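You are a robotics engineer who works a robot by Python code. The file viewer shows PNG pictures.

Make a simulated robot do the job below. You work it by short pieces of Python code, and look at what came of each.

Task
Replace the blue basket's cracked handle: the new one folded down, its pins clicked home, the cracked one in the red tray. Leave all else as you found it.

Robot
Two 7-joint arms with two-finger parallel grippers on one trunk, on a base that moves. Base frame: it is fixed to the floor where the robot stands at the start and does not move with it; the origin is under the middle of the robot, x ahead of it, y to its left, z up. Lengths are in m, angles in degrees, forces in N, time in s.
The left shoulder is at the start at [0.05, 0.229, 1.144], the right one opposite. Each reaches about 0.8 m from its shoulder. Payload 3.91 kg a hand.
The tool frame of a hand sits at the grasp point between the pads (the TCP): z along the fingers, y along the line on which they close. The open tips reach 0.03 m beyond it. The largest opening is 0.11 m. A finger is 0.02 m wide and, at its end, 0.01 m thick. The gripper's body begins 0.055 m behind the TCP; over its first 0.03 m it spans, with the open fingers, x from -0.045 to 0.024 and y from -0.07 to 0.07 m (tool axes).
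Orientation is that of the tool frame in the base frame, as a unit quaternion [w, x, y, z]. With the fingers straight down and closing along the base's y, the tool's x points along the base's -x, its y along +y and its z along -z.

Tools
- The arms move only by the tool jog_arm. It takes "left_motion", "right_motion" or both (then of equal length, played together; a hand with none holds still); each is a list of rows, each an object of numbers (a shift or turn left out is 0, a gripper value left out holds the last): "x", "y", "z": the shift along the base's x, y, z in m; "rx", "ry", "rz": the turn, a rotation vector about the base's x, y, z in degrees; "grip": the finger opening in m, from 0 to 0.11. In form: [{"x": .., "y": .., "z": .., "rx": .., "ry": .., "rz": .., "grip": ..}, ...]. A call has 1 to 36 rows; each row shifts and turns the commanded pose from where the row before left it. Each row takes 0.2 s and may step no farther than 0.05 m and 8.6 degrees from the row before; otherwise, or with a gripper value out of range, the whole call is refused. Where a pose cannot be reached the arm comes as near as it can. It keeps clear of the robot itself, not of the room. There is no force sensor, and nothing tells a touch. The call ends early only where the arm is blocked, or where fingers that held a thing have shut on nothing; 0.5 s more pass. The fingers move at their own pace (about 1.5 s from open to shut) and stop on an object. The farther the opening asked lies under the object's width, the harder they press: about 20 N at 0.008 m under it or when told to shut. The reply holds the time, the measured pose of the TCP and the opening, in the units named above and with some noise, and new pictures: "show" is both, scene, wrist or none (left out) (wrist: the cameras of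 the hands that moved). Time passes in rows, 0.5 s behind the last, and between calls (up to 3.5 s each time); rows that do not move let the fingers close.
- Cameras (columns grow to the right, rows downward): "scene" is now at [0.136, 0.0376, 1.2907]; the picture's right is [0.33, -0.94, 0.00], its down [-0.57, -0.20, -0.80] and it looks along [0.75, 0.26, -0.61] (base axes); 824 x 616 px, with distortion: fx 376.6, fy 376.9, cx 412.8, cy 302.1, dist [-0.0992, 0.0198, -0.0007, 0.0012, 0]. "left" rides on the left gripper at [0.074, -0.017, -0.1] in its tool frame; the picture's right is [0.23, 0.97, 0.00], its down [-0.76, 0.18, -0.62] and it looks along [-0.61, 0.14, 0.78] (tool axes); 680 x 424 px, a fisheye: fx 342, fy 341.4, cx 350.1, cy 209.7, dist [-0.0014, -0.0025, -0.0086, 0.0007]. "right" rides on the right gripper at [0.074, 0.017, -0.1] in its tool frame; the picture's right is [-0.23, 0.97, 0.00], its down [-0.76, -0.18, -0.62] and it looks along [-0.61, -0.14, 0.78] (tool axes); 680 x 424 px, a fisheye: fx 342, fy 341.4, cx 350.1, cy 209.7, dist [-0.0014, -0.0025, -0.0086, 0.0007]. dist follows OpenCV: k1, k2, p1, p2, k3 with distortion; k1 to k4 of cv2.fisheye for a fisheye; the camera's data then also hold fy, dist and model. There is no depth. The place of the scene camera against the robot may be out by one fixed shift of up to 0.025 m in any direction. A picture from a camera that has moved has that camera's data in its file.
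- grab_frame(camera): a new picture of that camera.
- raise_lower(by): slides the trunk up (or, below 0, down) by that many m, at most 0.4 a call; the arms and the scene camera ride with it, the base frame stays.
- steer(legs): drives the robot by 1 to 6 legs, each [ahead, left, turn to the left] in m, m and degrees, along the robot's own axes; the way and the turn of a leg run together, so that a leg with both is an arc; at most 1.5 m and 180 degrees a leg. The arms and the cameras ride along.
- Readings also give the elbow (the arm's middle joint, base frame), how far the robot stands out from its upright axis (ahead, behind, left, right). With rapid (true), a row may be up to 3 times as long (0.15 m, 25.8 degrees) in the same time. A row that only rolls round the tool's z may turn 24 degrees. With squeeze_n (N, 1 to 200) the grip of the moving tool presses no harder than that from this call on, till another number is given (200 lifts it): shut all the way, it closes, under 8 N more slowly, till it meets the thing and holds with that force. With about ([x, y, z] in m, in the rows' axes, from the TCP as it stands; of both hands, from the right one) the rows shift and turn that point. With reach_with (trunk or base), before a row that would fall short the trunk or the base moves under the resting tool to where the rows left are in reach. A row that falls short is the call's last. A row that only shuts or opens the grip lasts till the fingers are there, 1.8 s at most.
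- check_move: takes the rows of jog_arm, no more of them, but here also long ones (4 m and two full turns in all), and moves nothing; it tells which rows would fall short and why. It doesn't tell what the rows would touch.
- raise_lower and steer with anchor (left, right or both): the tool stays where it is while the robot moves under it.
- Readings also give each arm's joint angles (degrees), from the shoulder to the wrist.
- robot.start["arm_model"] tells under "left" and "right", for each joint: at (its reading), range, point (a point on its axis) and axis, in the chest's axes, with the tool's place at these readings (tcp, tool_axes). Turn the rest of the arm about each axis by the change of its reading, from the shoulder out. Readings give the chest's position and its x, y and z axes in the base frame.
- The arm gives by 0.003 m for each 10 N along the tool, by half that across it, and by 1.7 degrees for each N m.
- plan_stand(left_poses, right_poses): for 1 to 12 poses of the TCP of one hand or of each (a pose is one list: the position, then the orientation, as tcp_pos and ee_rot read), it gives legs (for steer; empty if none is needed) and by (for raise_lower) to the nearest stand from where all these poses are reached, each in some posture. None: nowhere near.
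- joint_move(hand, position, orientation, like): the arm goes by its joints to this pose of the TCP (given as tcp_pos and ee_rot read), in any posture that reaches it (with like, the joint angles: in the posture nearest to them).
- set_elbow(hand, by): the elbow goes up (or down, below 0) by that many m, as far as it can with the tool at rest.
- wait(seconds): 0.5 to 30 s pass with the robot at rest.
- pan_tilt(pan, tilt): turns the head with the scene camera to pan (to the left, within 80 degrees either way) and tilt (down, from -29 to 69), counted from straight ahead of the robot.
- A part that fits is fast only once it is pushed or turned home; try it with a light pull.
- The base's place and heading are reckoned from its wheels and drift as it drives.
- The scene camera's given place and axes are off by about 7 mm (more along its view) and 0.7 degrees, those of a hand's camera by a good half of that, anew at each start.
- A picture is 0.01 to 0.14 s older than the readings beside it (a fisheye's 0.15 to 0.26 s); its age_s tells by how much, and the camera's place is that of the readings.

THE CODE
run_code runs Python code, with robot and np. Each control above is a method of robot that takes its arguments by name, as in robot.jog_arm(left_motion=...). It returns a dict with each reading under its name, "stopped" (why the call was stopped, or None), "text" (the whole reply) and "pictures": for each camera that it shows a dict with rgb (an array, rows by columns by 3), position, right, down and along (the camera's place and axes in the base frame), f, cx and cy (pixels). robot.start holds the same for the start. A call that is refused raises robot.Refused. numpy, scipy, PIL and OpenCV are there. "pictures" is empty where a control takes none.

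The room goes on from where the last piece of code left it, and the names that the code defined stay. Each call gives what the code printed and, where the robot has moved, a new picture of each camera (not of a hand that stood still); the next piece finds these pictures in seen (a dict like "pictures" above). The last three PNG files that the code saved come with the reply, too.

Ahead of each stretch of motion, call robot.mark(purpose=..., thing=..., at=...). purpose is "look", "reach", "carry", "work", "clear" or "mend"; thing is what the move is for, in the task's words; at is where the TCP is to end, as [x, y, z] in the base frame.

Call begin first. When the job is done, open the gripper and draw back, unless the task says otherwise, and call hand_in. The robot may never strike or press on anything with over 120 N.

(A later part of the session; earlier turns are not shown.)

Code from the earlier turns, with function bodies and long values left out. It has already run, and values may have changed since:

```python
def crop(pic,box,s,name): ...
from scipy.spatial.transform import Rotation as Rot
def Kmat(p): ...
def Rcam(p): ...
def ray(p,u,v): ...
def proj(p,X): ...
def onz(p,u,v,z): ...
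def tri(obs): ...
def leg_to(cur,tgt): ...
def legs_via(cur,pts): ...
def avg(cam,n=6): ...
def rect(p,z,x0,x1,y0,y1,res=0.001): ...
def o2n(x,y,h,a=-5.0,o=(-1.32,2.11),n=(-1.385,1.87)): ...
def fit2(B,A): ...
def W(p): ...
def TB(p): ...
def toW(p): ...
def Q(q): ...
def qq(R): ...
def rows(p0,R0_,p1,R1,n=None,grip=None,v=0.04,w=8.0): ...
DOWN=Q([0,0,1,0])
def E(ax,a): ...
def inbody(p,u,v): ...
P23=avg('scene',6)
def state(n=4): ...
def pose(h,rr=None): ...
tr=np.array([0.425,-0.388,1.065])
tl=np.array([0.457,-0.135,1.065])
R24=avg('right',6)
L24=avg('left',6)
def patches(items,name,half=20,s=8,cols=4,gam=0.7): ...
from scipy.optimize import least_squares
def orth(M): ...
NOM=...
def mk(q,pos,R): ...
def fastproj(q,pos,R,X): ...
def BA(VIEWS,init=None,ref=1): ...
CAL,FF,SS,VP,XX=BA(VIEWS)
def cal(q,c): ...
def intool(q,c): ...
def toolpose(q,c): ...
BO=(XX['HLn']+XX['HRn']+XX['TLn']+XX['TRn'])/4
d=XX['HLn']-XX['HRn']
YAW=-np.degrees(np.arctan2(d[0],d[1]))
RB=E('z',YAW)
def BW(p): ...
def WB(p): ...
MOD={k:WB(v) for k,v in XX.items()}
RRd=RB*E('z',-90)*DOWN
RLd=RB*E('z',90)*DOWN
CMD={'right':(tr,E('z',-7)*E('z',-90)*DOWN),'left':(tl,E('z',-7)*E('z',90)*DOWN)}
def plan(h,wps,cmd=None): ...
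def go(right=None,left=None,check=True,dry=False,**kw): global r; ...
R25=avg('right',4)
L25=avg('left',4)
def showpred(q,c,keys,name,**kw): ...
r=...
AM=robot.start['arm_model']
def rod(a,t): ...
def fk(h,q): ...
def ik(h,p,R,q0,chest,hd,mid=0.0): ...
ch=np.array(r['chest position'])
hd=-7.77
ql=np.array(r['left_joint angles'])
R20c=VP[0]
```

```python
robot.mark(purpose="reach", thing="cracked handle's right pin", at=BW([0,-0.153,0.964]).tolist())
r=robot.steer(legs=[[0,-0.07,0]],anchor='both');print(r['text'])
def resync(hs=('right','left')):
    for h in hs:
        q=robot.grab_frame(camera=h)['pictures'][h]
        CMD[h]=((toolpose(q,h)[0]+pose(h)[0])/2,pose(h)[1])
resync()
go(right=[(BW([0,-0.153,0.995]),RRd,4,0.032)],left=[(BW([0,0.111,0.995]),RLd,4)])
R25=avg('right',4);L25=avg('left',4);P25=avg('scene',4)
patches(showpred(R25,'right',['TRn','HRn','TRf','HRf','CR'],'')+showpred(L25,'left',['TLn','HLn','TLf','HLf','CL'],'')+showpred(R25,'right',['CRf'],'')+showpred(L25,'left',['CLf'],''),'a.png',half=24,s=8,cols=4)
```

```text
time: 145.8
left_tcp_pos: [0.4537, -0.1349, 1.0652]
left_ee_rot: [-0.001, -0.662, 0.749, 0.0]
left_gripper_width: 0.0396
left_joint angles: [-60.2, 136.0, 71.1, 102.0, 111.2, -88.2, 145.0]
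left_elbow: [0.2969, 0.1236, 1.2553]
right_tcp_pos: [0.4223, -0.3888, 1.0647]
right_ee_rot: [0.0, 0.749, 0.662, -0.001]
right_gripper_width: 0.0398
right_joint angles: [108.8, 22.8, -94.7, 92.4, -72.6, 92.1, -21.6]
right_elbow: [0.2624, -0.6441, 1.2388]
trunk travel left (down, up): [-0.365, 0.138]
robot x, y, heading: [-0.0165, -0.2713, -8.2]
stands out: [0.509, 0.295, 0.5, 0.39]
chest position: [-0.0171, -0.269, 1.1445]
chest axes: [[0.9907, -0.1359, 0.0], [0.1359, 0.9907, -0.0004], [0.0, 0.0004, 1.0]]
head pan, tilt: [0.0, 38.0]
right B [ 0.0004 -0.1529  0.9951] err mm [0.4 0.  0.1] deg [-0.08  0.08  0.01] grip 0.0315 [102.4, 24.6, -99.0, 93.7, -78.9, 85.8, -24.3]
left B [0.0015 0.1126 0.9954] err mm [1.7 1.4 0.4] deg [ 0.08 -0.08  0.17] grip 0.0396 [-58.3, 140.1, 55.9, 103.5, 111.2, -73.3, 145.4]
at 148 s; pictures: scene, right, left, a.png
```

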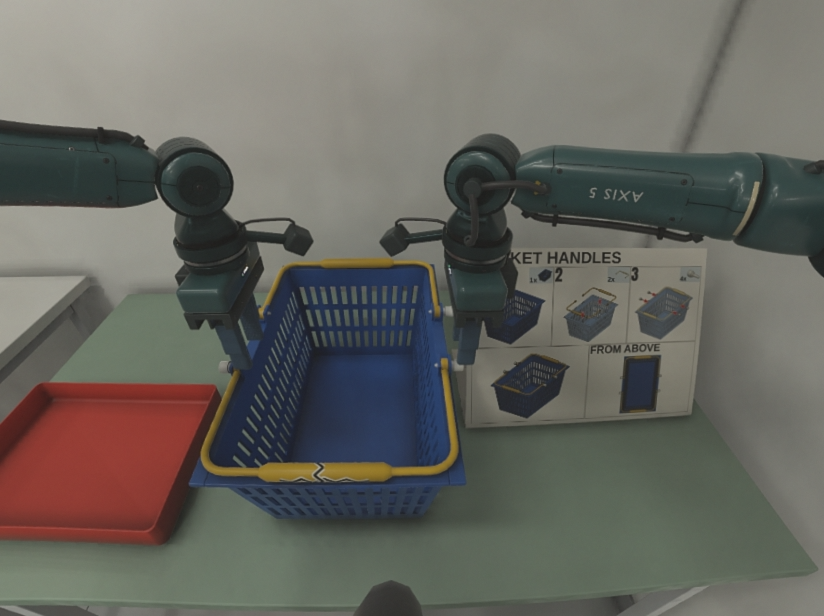

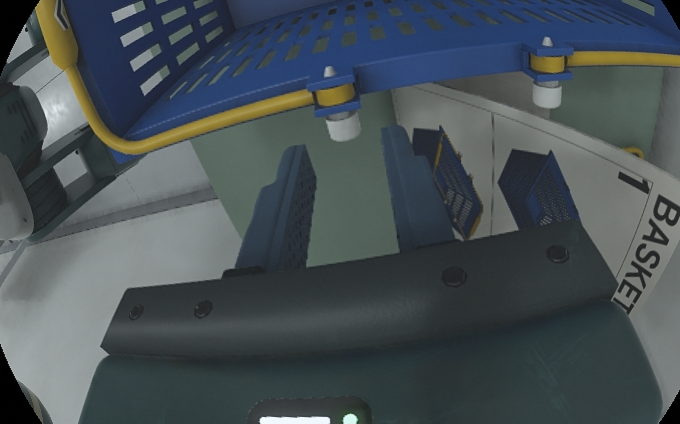

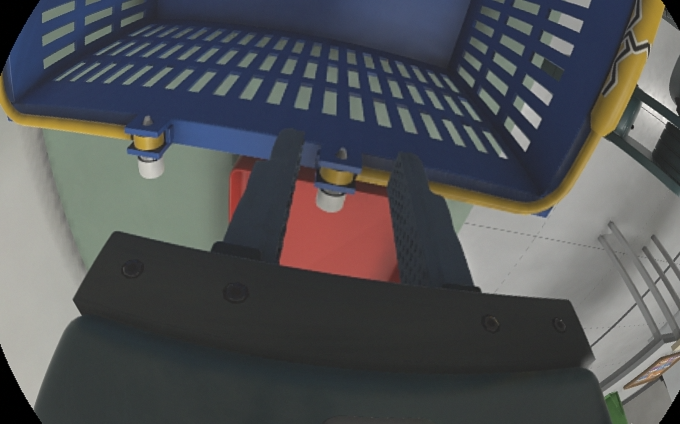

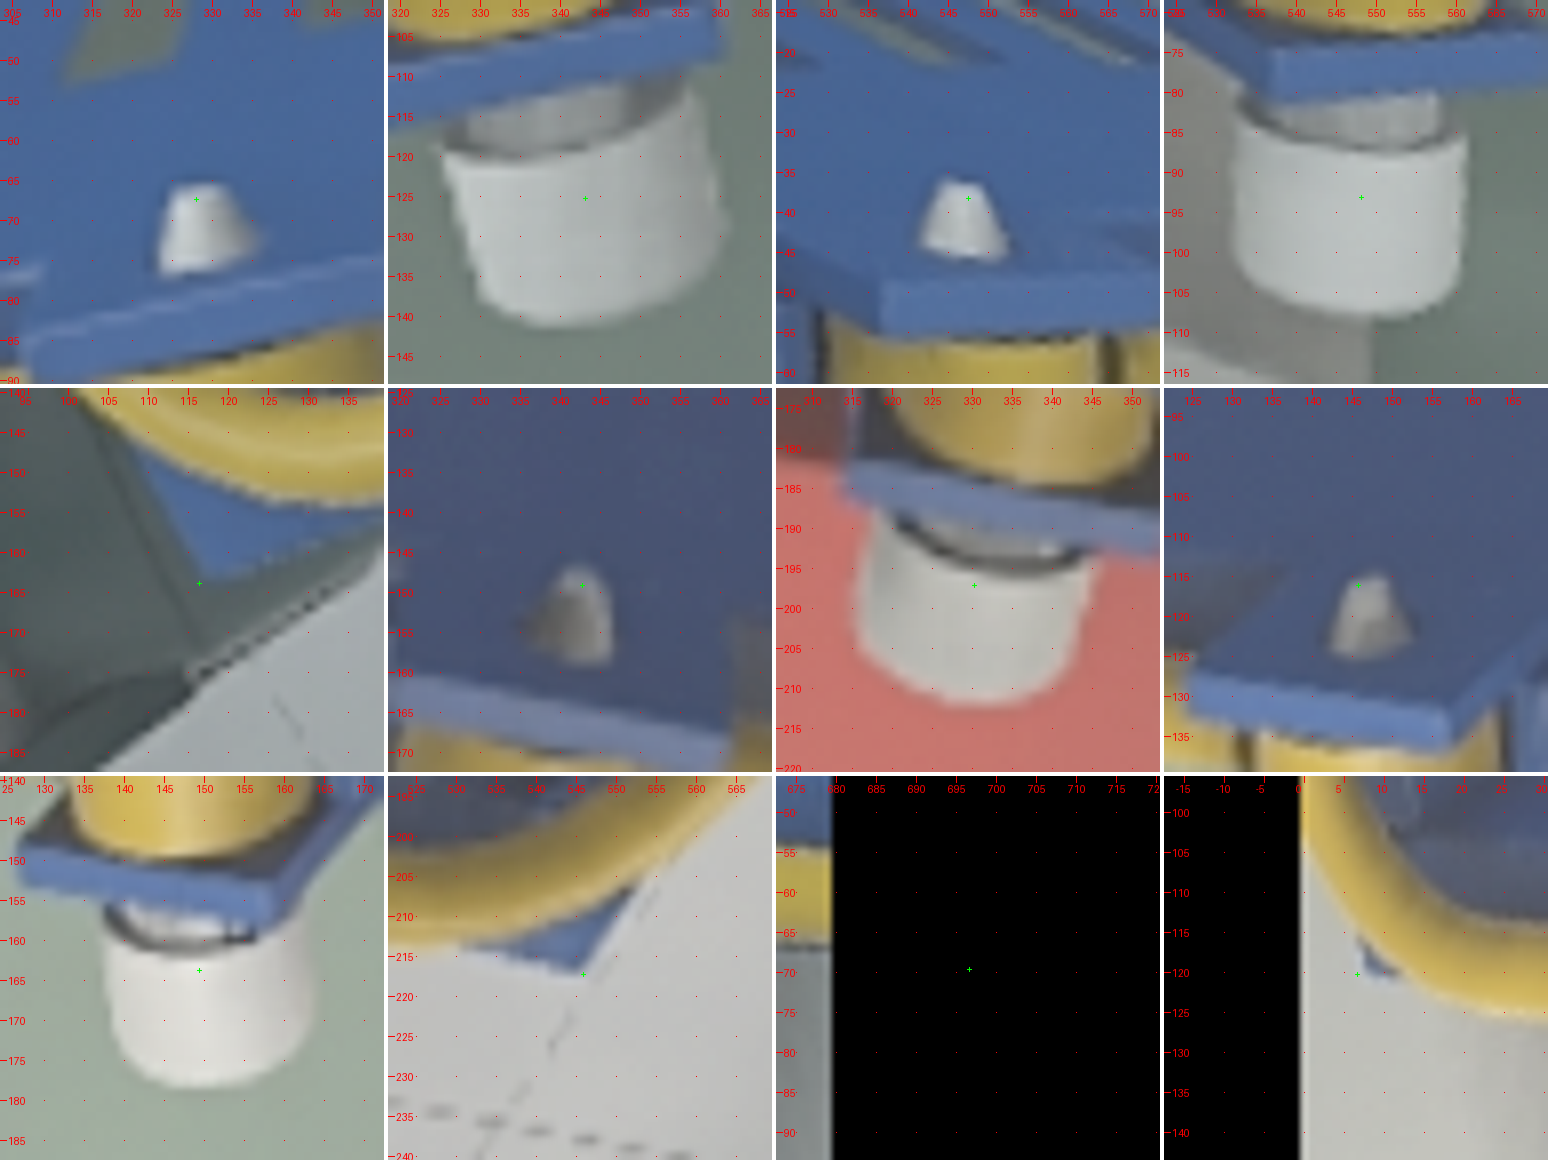

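```python
MOD.update(TRn=np.array([0,-.120,.940]),TLn=np.array([0,.120,.940]),TRf=np.array([.1096,-.120,.940]),TLf=np.array([.1096,.120,.940]),
 HRn=np.array([0,-.1508,.940]),HLn=np.array([0,.1508,.940]),HRf=np.array([.1096,-.1508,.940]),HLf=np.array([.1096,.1508,.940]),
 CR=np.array([-.152,-.14,.930]),CL=np.array([-.152,.14,.930]),CRf=np.array([.262,-.14,.930]),CLf=np.array([.262,.14,.930]))
def loc(q,c,obs,zs=0.002,pr=True):
    """camera and tool in the basket frame, from basket points in one picture"""
    qc=cal(q,c);p0=WB(qc['position']);R0_=RB.inv().as_matrix()@Rcam(qc)
    P=np.array([MOD[k] for k in obs]);U=np.array(list(obs.values()))
    def f(x): return np.r_[(fastproj(q,p0+x[:3],Rot.from_rotvec(x[3:]).as_matrix()@R0_,P)-U).ravel()/.5,x[2]/zs,x[3:5]/np.radians(.12)]
    s=least_squares(f,np.zeros(6),x_scale=.001);x=s.x
    qb=mk(q,p0+x[:3],Rot.from_rotvec(x[3:]).as_matrix()@R0_)
    if pr: print(c,'shift mm',np.round(x[:3]*1000,1),'rot',np.round(np.degrees(x[3:]),2),'res',np.round(s.fun[:-3]*.5,1))
    if c!='scene':
        qt=intool(q,c);Rt=Rcam(qb)@Rcam(qt).T;pt=qb['position']-Rt@qt['position'];qb['tool']=(pt,Rot.from_matrix(Rt))
        if pr: print('  tool in basket',pt,'x axis',Rt[:,0],'z axis',Rt[:,2])
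    return qb
R25b=loc(R25,'right',dict(TRn=(328.6,66.8),TRf=(546.5,37.2),CR=(117.3,163.3),HRn=(343,125),HRf=(546.6,92.8)))
L25b=loc(L25,'left',dict(TLn=(342.5,148.5),TLf=(147.5,116),CL=(545.3,217.2),HLn=(330,196.5),HLf=(150.6,163.5)))
for n,(u,v) in dict(a=(311.3,53.2),b=(307.5,89.5),c=(305.5,84),d=(360.8,108.3)).items(): print(n,onz(R25b,u,v,.951))
print(onz(R25b,360,62,.93),onz(R25b,420,52,.93),onz(R25b,420,83,.93))
crop(R25,(290,45,400,155),10,'a.png');crop(L25,(280,120,390,230),10,'b.png')
```

```text
right shift mm [-0.3  0.   0.9] rot [ 0.   -0.07  0.09] res [-0.6  0.   0.3  0.1  0.3  0.1  0.2 -0.5 -0.   0.3]
  tool in basket [ 0.0014 -0.1534  0.9958] x axis [-0.0025  1.     -0.0024] z axis [-0.0002 -0.0024 -1.    ]
left shift mm [ 0.1 -0.3  0.9] rot [-0.03 -0.02  0.08] res [-0.1  0.7 -0.5  0.1 -0.  -0.1  0.4 -0.5  0.2 -0.3]
  tool in basket [-0.0003  0.11    0.997 ] x axis [ 0.0031 -1.      0.0018] z axis [-0.0016 -0.0018 -1.    ]
a [-0.0041 -0.1096  0.951 ]
b [-0.0101 -0.1254  0.951 ]
c [-0.0103 -0.1227  0.951 ]
d [ 0.0109 -0.1398  0.951 ]
[ 0.0146 -0.1235  0.93  ] [ 0.0445 -0.1238  0.93  ] [ 0.0422 -0.1401  0.93  ]
at 148 s; pictures: a.png, b.png
```

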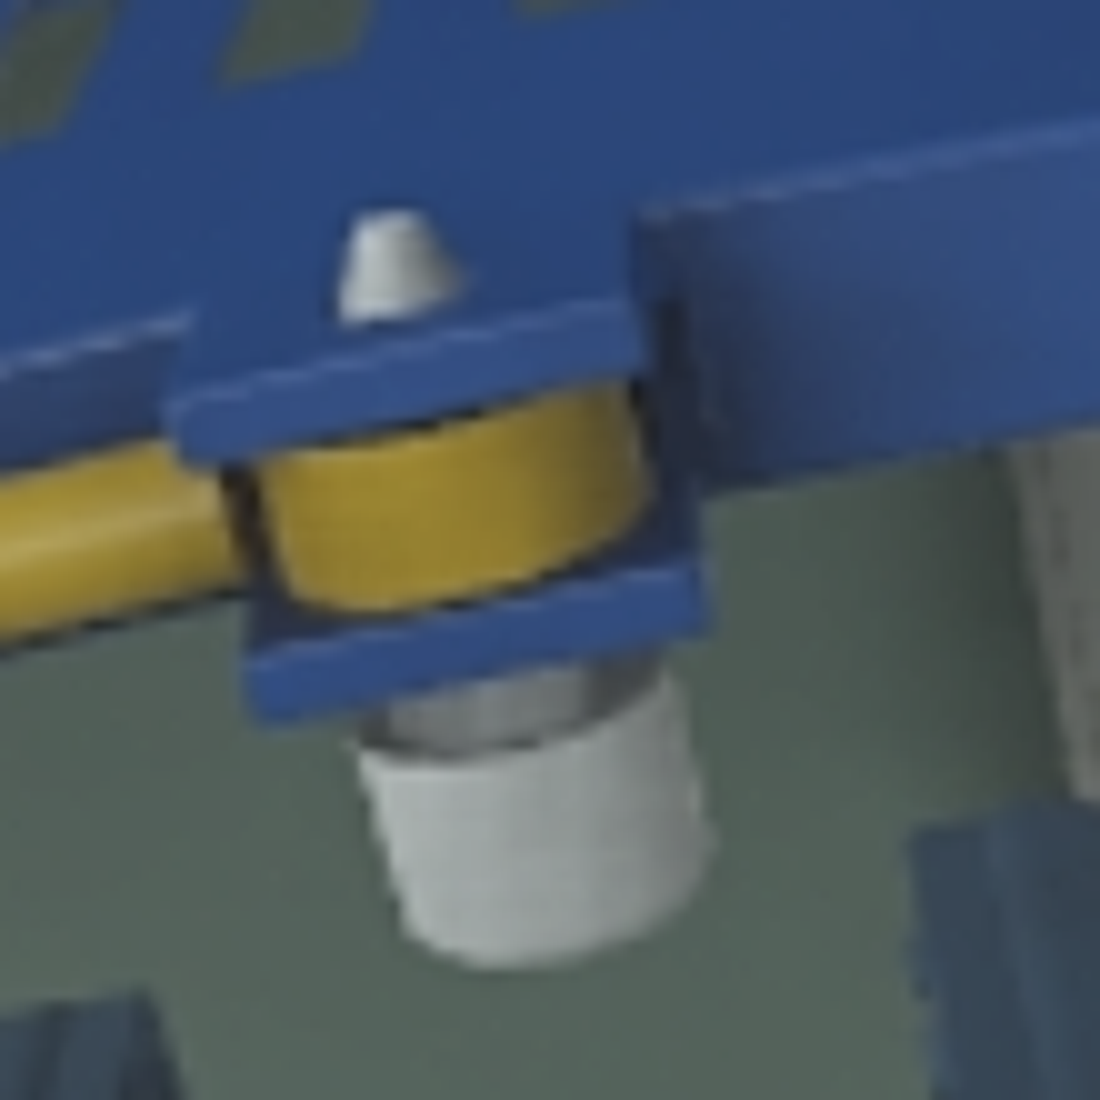

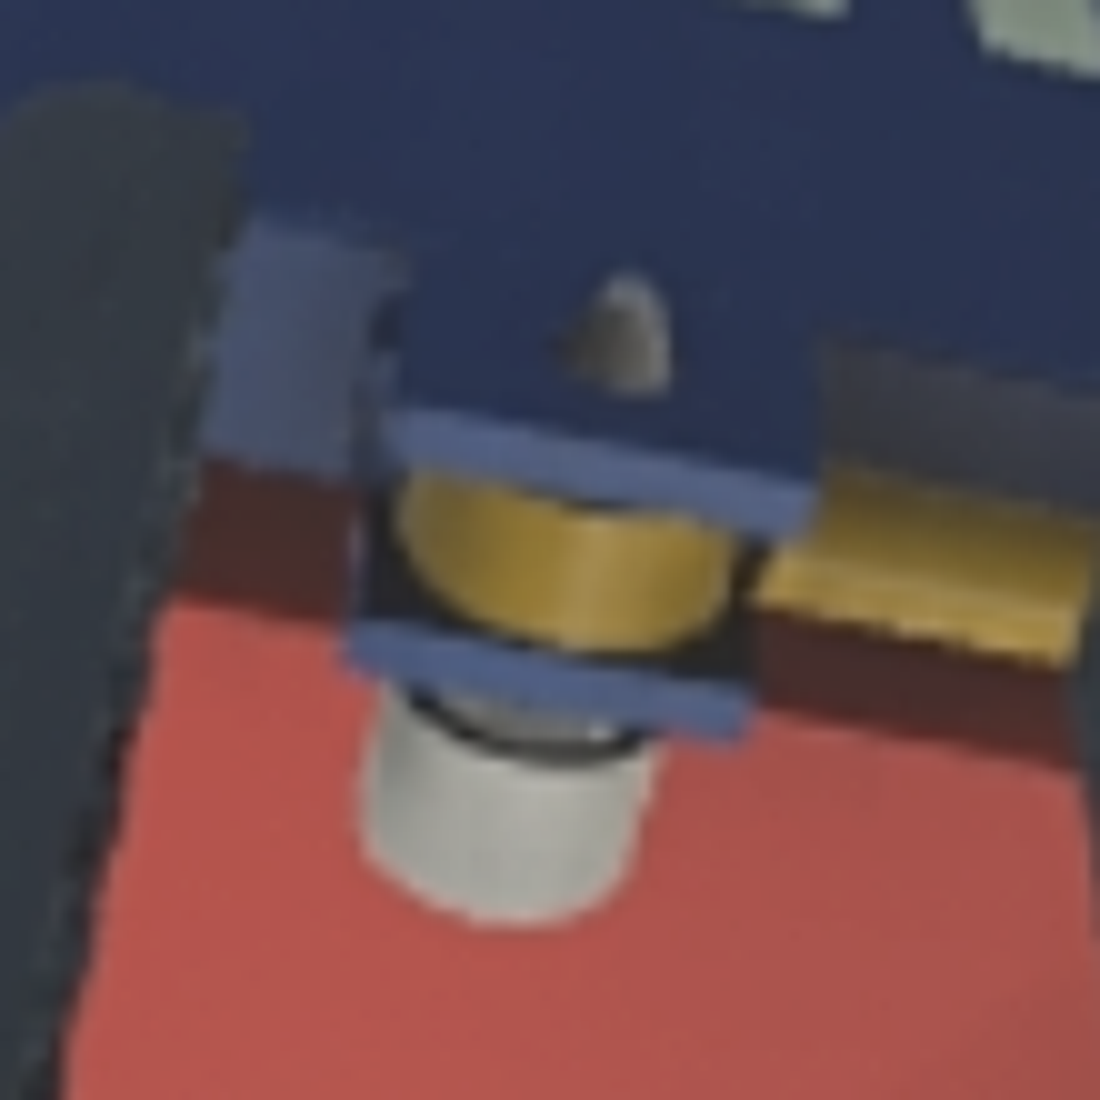

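```python
go(right=[(BW([-0.0013,-0.152,0.9625]),RRd,4),(None,None,1),(None,None,1,0.0)],left=[(BW([0,0.111,0.949]),RLd,4),(BW([0,0.1127,0.949]),RLd,1)])
R26=avg('right',4);L26=avg('left',4)
crop(R26,(270,70,400,200),8,'a.png')
```

```text
right B [-0.0001 -0.1517  0.9616] err mm [ 1.2  0.2 -0.9] deg [-0.08  0.08  0.01] grip 0.0144 [99.3, 24.5, -100.7, 94.5, -82.0, 82.8, -23.4]
left B [0.0013 0.1142 0.9498] err mm [1.4 1.4 0.8] deg [-0.09 -0.08  0.09] grip 0.0396 [-62.5, 140.8, 52.7, 104.1, 107.3, -67.4, 146.5]
at 150 s; pictures: scene, right, left, a.png
```

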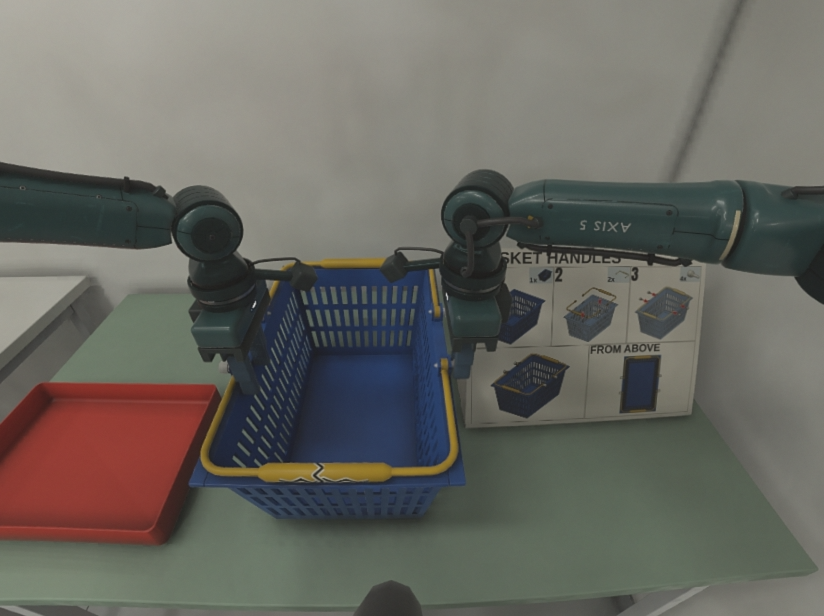

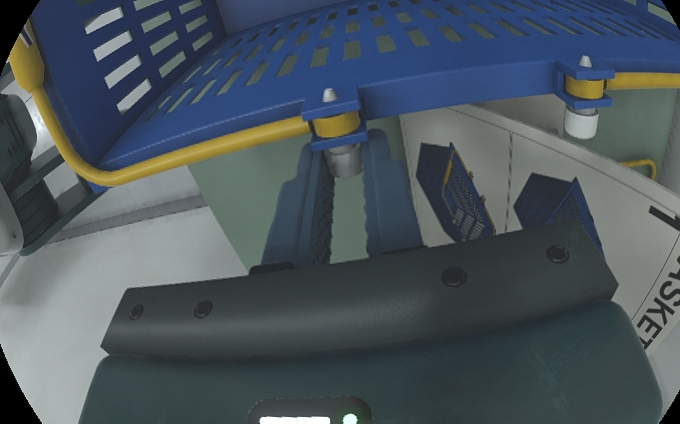

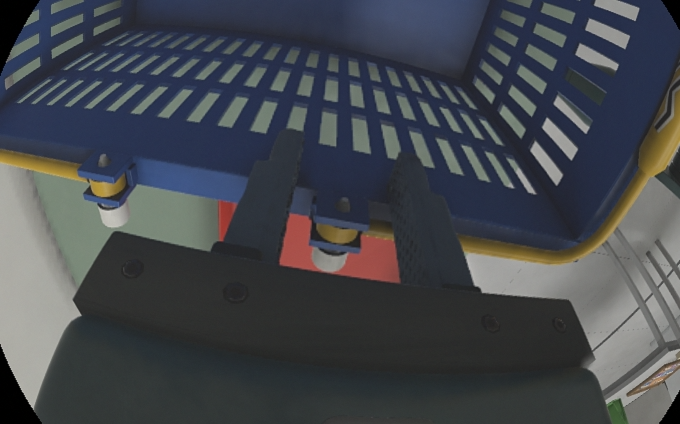

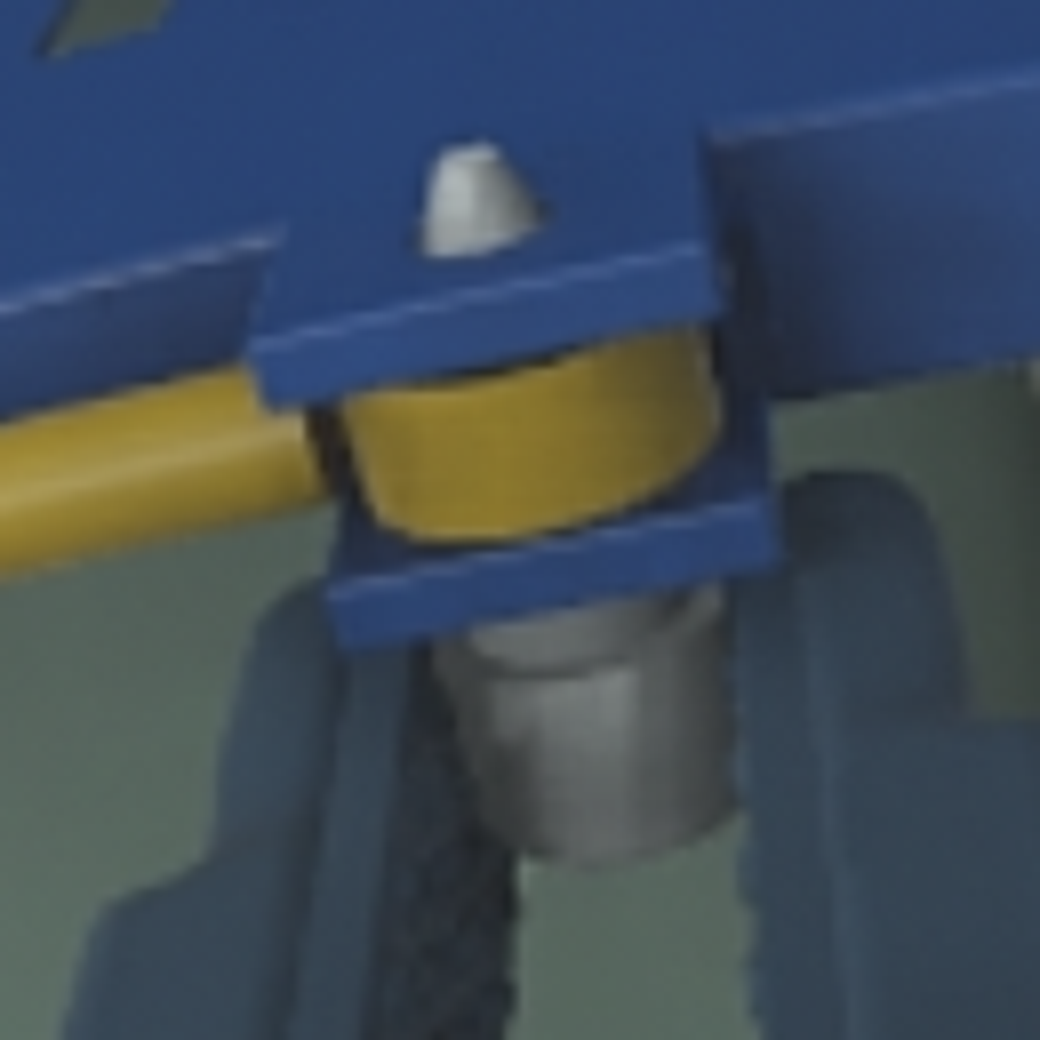

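```python
robot.mark(purpose="work", thing="cracked handle's right pin", at=BW([0,-0.184,0.9625]).tolist())
go(right=[(BW([-0.0013,-0.164,0.9625]),RRd,5)])
R27=avg('right',4)
crop(R27,(270,50,400,190),8,'a.png')
```

```text
right B [ 0.0002 -0.1632  0.9623] err mm [ 1.6  0.6 -0.2] deg [ 0.16 -0.01  0.17] grip 0.0144 [99.3, 26.4, -100.7, 95.3, -82.0, 82.7, -24.5]
at 151 s; pictures: scene, right, a.png
```

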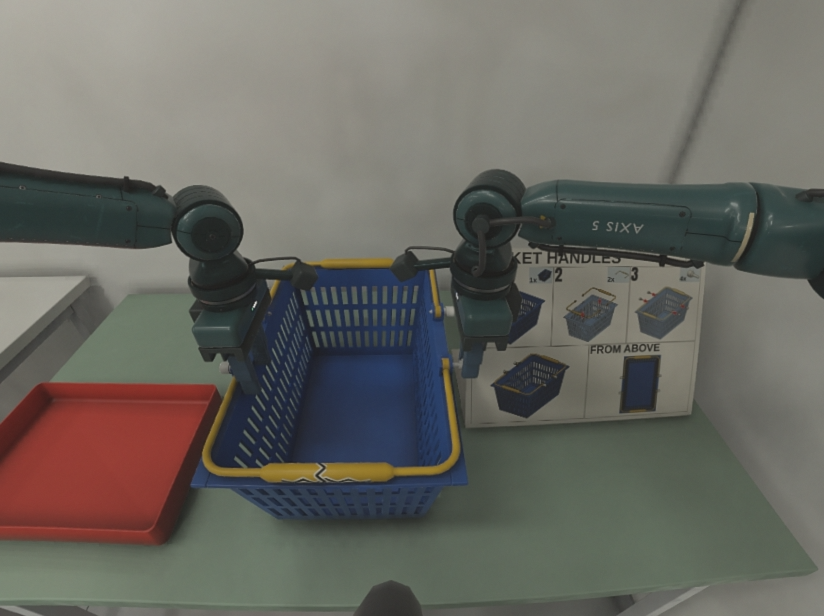

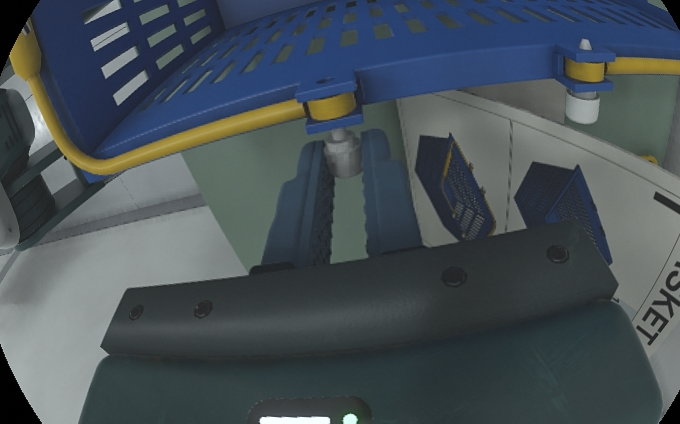

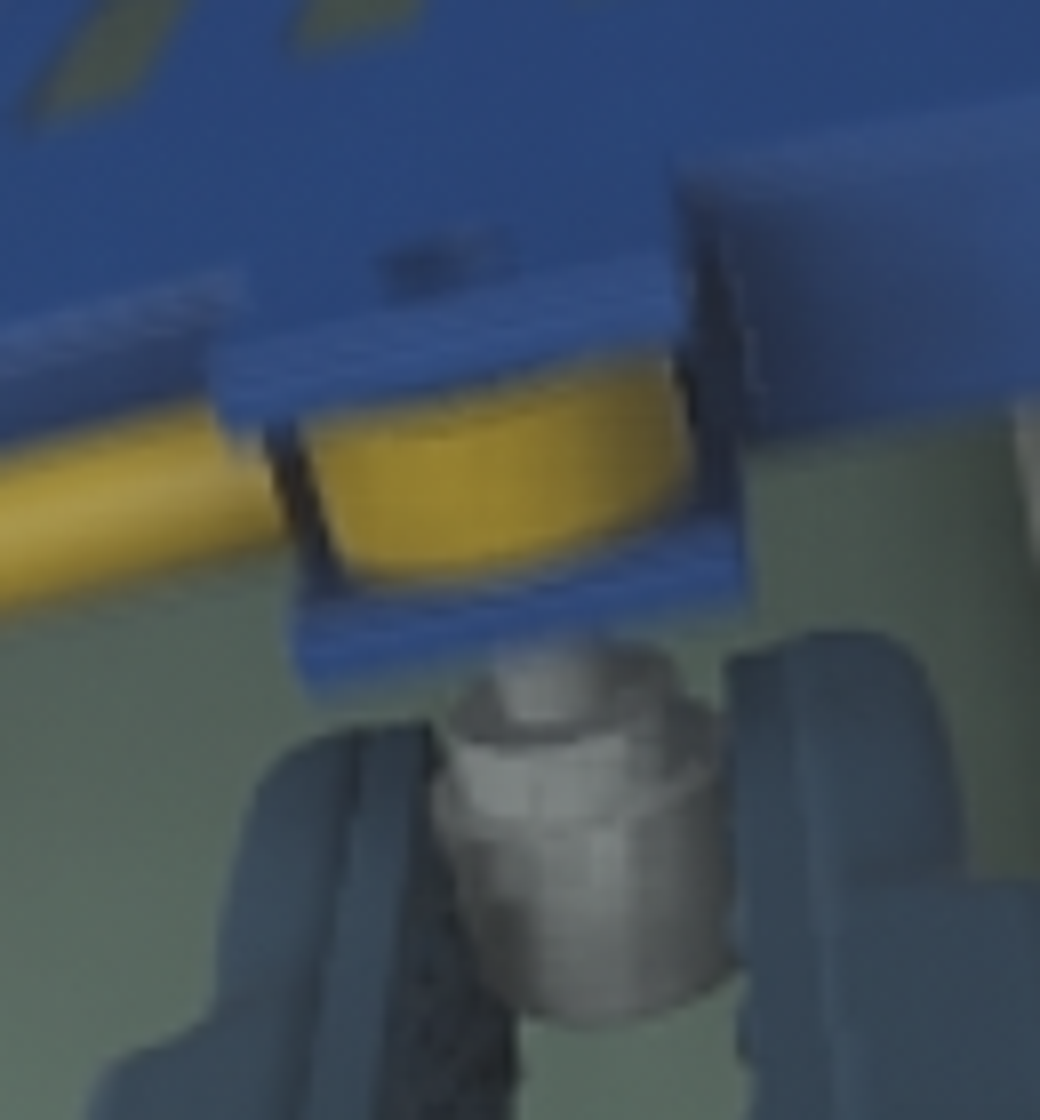

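```python
go(right=[(BW([-0.0013,-0.186,0.9625]),RRd,4)])
R28=avg('right',4)
crop(R28,(270,40,400,190),7,'a.png')
robot.mark(purpose="carry", thing="right pin", at=BW([-0.09,-0.28,0.781]).tolist())
go(right=[(BW([-0.02,-0.235,0.955]),RRd,2),(BW([-0.06,-0.275,0.91]),RRd,2),(BW([-0.085,-0.28,0.84]),RRd,2),(BW([-0.09,-0.28,0.80]),RRd,2)],
   left=[(BW([0,0.108,0.955]),RLd,1),(BW([0,0.110,0.992]),RLd,2),(BW([0,0.13,1.0]),RLd,1,0.032),(BW([0,0.152,0.992]),RLd,2)])
R29=avg('right',4);L29=avg('left',4);P29=avg('scene',4)
patches(showpred(L29,'left',['TLn','HLn','TLf','HLf','CL'],''),'b.png',half=24,s=8,cols=3)
```

```text
right B [-0.0006 -0.1877  0.9622] err mm [ 0.5 -1.8 -0.3] deg [ 0.01  0.16 -0.07] grip 0.0144 [99.5, 30.1, -100.9, 97.1, -82.5, 83.1, -26.3]
right B [-0.0897 -0.2797  0.799 ] err mm [ 0.3  0.2 -1. ] deg [0.01 0.16 0.01] grip 0.0144 [84.9, 48.3, -114.8, 114.0, -105.8, 65.8, -22.1]
left B [0.002  0.1544 0.9928] err mm [2.2 2.2 0.8] deg [-0.08 -0.08  0.17] grip 0.0316 [-56.2, 134.7, 52.2, 104.2, 110.2, -73.3, 140.3]
at 155 s; pictures: scene, right, left, a.png, b.png
```

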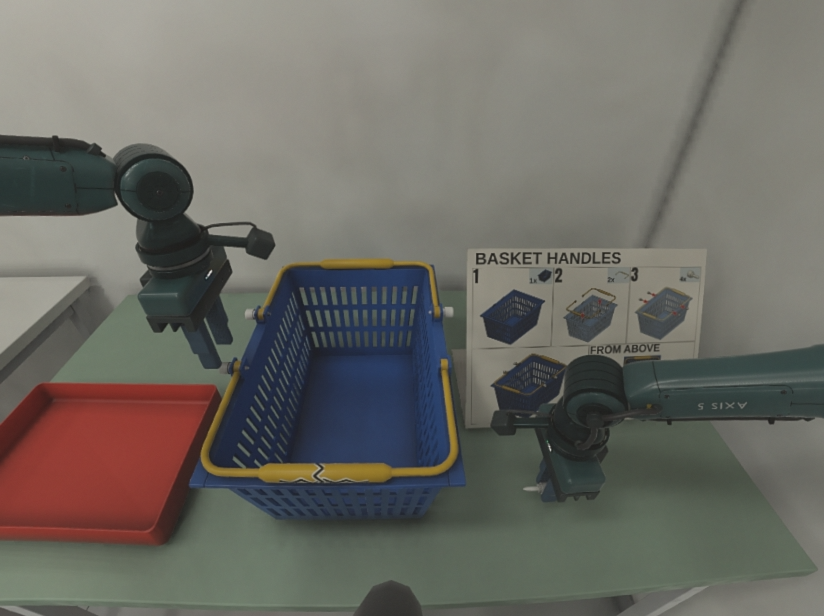

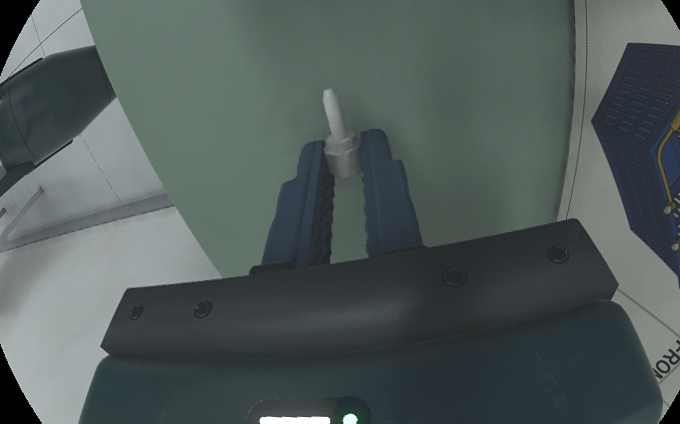

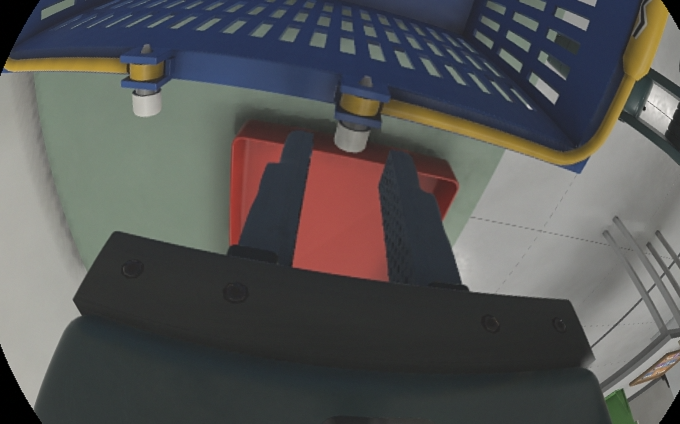

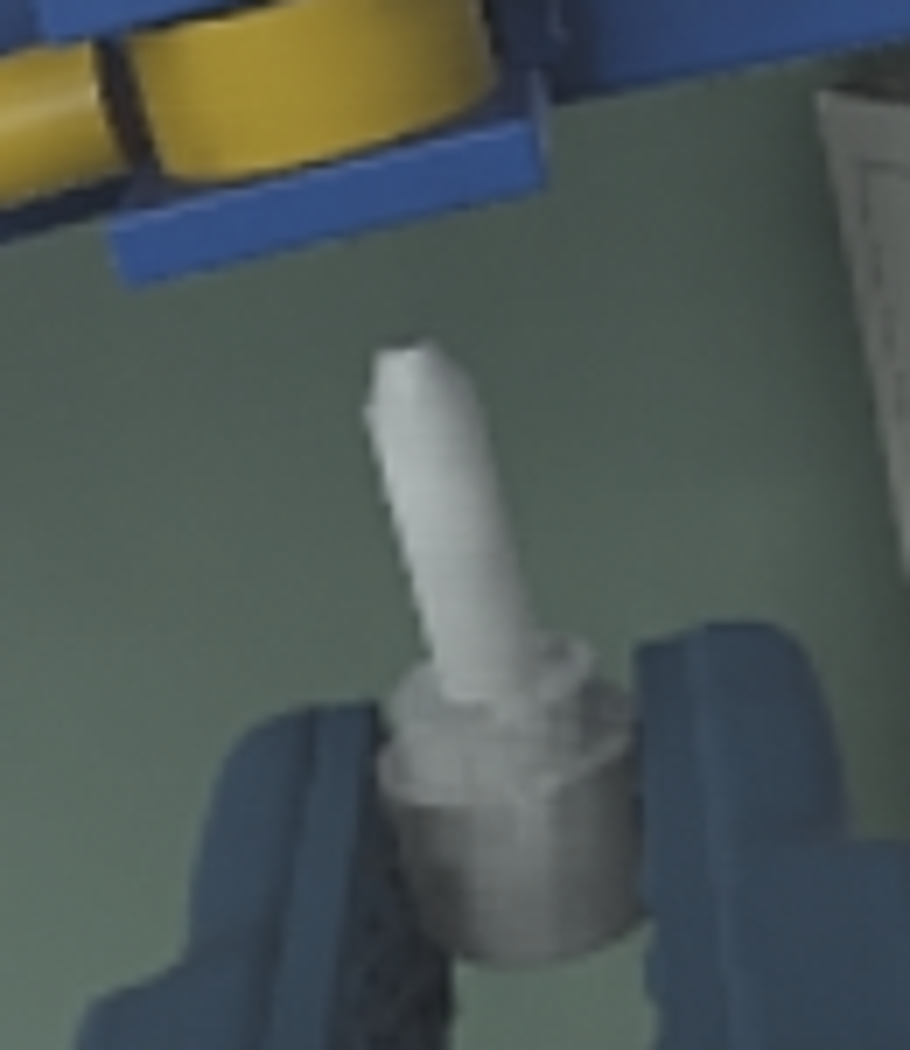

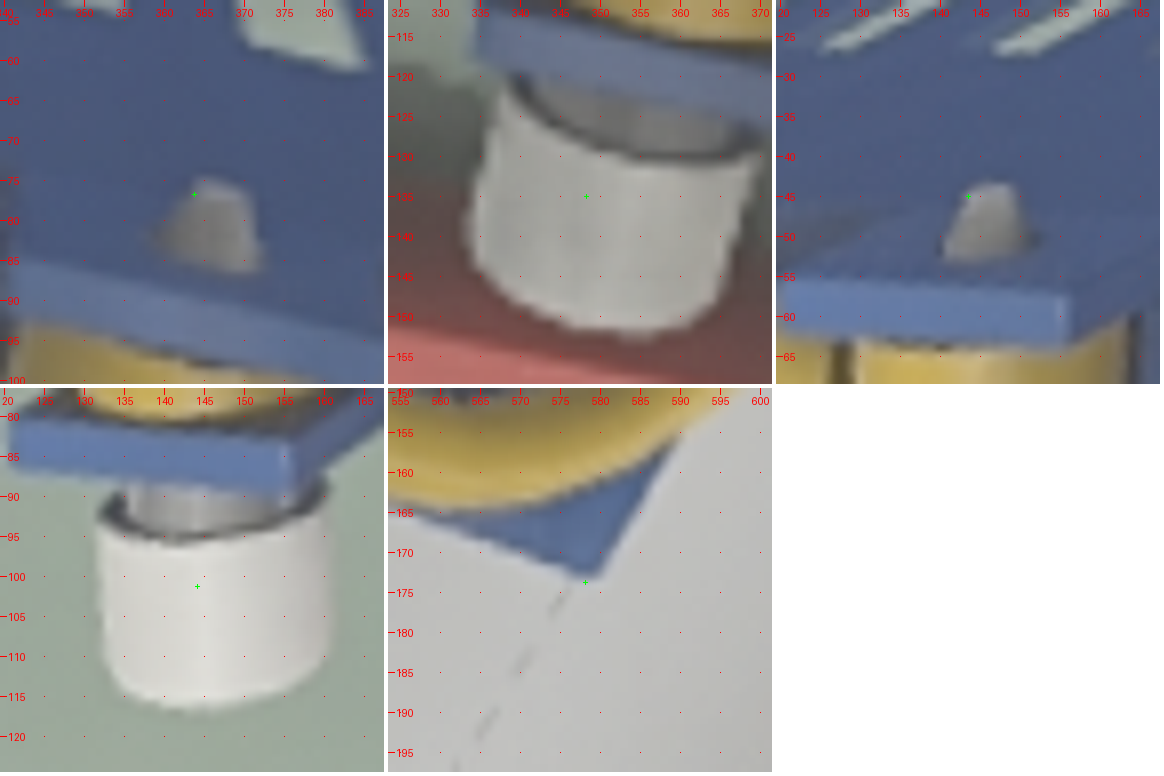

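```python
from scipy.ndimage import map_coordinates,gaussian_filter
def toB(q,c):
    qc=cal(q,c);return mk(q,WB(qc['position']),RB.inv().as_matrix()@Rcam(qc))
def samp(qb,P):
    P=np.asarray(P,float);uv=fastproj(qb,qb['position'],Rcam(qb),P.reshape(-1,3))
    return np.stack([map_coordinates(qb['rgb'][...,k].astype(float),[uv[:,1],uv[:,0]],order=1) for k in range(3)],-1).reshape(P.shape)
def edge_x(qb,x0,y,z,w=0.008,ly=0.008):
    xs=np.linspace(x0-w,x0+w,81);ys=np.linspace(y-ly,y+ly,9)
    c=samp(qb,[[[x,yy,z] for x in xs] for yy in ys]).mean(0);c=gaussian_filter(c,(2,0))
    gr=(c[:,1]-c[:,0])/c.sum(1);g=np.abs(np.gradient(gr));return round(xs[g.argmax()],4)
R29b=toB(R29,'right');R28b=toB(R28,'right');P29b=toB(P29,'scene')
for z in(.746,.75,.754):
    print(z,'R29',[edge_x(R29b,-.222,y,z) for y in(-.24,-.3,-.36)],[edge_x(R29b,.035,y,z) for y in(-.24,-.3,-.34)],
     'R25',[edge_x(R25b,-.222,y,z) for y in(-.24,-.3,-.36)],[edge_x(R25b,.035,y,z) for y in(-.2,-.21)],'P',[edge_x(P29b,-.222,y,z) for y in(-.24,-.3)],edge_x(P29b,.035,-.21,z))
L29b=loc(L29,'left',dict(TLn=(367,76.5),TLf=(146.3,44.5),CL=(579.3,173.8),HLn=(351.3,135.2),HLf=(146.4,100.7)))
Rt=intool(R29,'right');o,d=ray(Rt,327.7,90.3);print('tip in tool',o-d*o[1]/d[1],onz(Rt,327.7,90.3,.023))
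R26b=loc(R26,'right',dict(TRn=(328.3,89.3),TRf=(584.5,56),CR=(94,193)))
```

```text
0.746 R29 [np.float64(-0.2146), np.float64(-0.2294), np.float64(-0.221)] [np.float64(0.0336), np.float64(0.0338), np.float64(0.0342)] R25 [np.float64(-0.22), np.float64(-0.2148), np.float64(-0.2146)] [np.float64(0.0354), np.float64(0.0356)] P [np.float64(-0.2228), np.float64(-0.2228)] 0.0338
0.75 R29 [np.float64(-0.2284), np.float64(-0.2234), np.float64(-0.2148)] [np.float64(0.0308), np.float64(0.031), np.float64(0.0316)] R25 [np.float64(-0.2174), np.float64(-0.219), np.float64(-0.2246)] [np.float64(0.0352), np.float64(0.0354)] P [np.float64(-0.2236), np.float64(-0.2236)] 0.0312
0.754 R29 [np.float64(-0.2282), np.float64(-0.2268), np.float64(-0.2292)] [np.float64(0.0282), np.float64(0.0284), np.float64(0.029)] R25 [np.float64(-0.2148), np.float64(-0.2166), np.float64(-0.2288)] [np.float64(0.035), np.float64(0.035)] P [np.float64(-0.2242), np.float64(-0.2244)] 0.0286
left shift mm [1.5 0.3 0.3] rot [-0.01  0.02  0.04] res [ 0.   0.3 -0.1 -0.1  0.1  0.  -0.1 -0.3  0.1  0.1]
  tool in basket [0.0016 0.1514 0.9935] x axis [ 0.0032 -1.      0.0002] z axis [ 0.0006 -0.0002 -1.    ]
tip in tool [0.032  0.     0.0242] [0.0323 0.0002 0.023 ]
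right shift mm [ 0.2 -0.8  0.9] rot [ 0.01 -0.19  0.14] res [-0.6 -0.   0.5  0.1  0.6 -0.3]
  tool in basket [-0.0001 -0.1525  0.9637] x axis [-0.0033  1.     -0.0005] z axis [ 0.0014 -0.0005 -1.    ]
at 155 s; pictures: none, as the robot has not moved
```

```python
def edge_px(q,u,v,w=12):
    row=q['rgb'][v-1:v+2,u-w:u+w+1].astype(float).mean(0);g=np.abs(np.diff(row,axis=0)).sum(1);k=g.argmax();lo,hi=max(k-2,0),k+3
    return u-w+.5+(np.arange(len(g))[lo:hi]*g[lo:hi]).sum()/g[lo:hi].sum()
for qb,pts in((R29b,[(135,135),(160,180),(205,255)]),(R25b,[(208,170),(232,222)]),(R26b,[(208,205),(235,245)])):
    for u,v in pts:
        ue=edge_px(qb,u,v);print(round(ue,1),v,[onz(qb,ue,v,z)[:2] for z in(.745,.75,.755)])
    print()
print('floor edges',[ (onz(P29b,u,v,.75)) for u,v in((274,519),(423,516))])
crop(R29,(520,0,680,230),4,'a.png')
```

```text
135.5 135 [array([-0.208 , -0.2499]), array([-0.2037, -0.2486]), array([-0.1994, -0.2473])]
159.7 180 [array([-0.2082, -0.2823]), array([-0.2039, -0.2799]), array([-0.1996, -0.2776])]
206.0 255 [array([-0.2087, -0.3479]), array([-0.2043, -0.3435]), array([-0.2  , -0.339])]

204.0 170 [array([-0.2106, -0.2519]), array([-0.2073, -0.2495]), array([-0.204 , -0.2471])]
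231.3 222 [array([-0.2111, -0.3417]), array([-0.2078, -0.338 ]), array([-0.2046, -0.3343])]

207.6 205 [array([-0.2103, -0.2835]), array([-0.2067, -0.2803]), array([-0.2032, -0.2772])]
231.2 245 [array([-0.2096, -0.3548]), array([-0.2061, -0.3505]), array([-0.2026, -0.3462])]

floor edges [array([-0.112 ,  0.1022,  0.75  ]), array([-0.1103, -0.1059,  0.75  ])]
at 155 s; pictures: a.png
```

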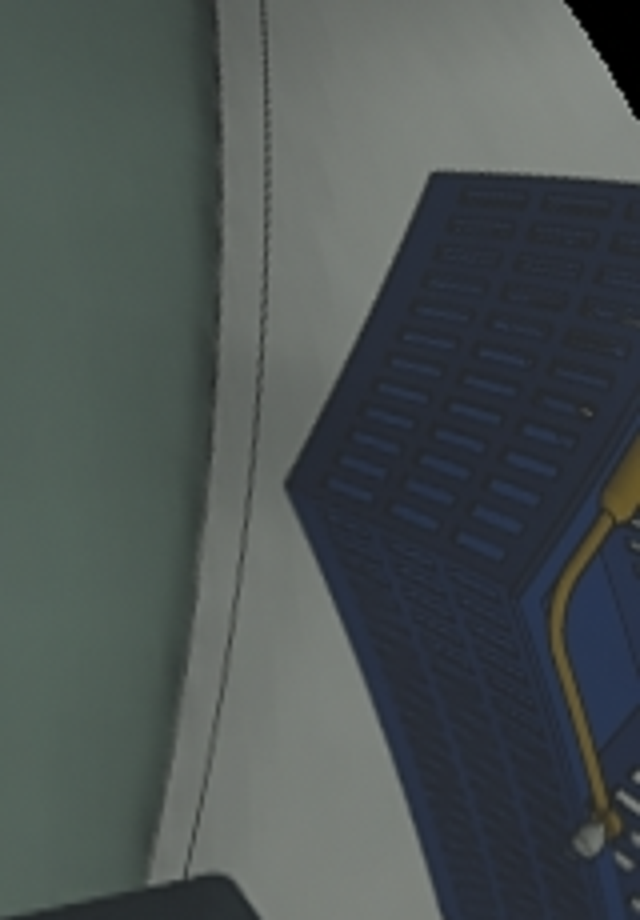

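```python
robot.mark(purpose="carry", thing="right pin", at=BW([-0.09,-0.28,0.770]).tolist())
go(right=[(BW([-0.09,-0.28,0.776]),RRd,3),(BW([-0.09,-0.28,0.770]),RRd,3),(None,None,1),(None,None,1,0.024)],
   left=[(BW([-0.0014,0.1530,0.961]),RLd,5)])
R30=avg('right',4);L30=avg('left',4)
robot.mark(purpose="clear", thing="right pin", at=BW([-0.09,-0.28,0.80]).tolist())
go(right=[(BW([-0.09,-0.28,0.80]),RRd,3)])
R31=avg('right',4)
patches([(R29,340,135),(R30,340,135),(R31,340,115),(L30,350,135)],'a.png',half=65,s=5,cols=2)
```

```text
right B [-0.0893 -0.279   0.7703] err mm [0.8 0.9 0.3] deg [0.   0.   0.01] grip 0.0231 [81.3, 46.8, -115.7, 110.9, -108.7, 63.0, -22.0]
left B [-0.0015  0.1536  0.9621] err mm [-0.   0.6  1.1] deg [-0.08 -0.08  0.17] grip 0.0316 [-58.9, 135.0, 50.1, 105.2, 107.5, -69.2, 141.5]
right B [-0.0894 -0.2812  0.7991] err mm [ 0.4 -1.3 -0.9] deg [0.08 0.08 0.01] grip 0.0231 [84.4, 48.7, -114.0, 114.1, -105.9, 66.2, -22.5]
at 158 s; pictures: scene, right, left, a.png
```

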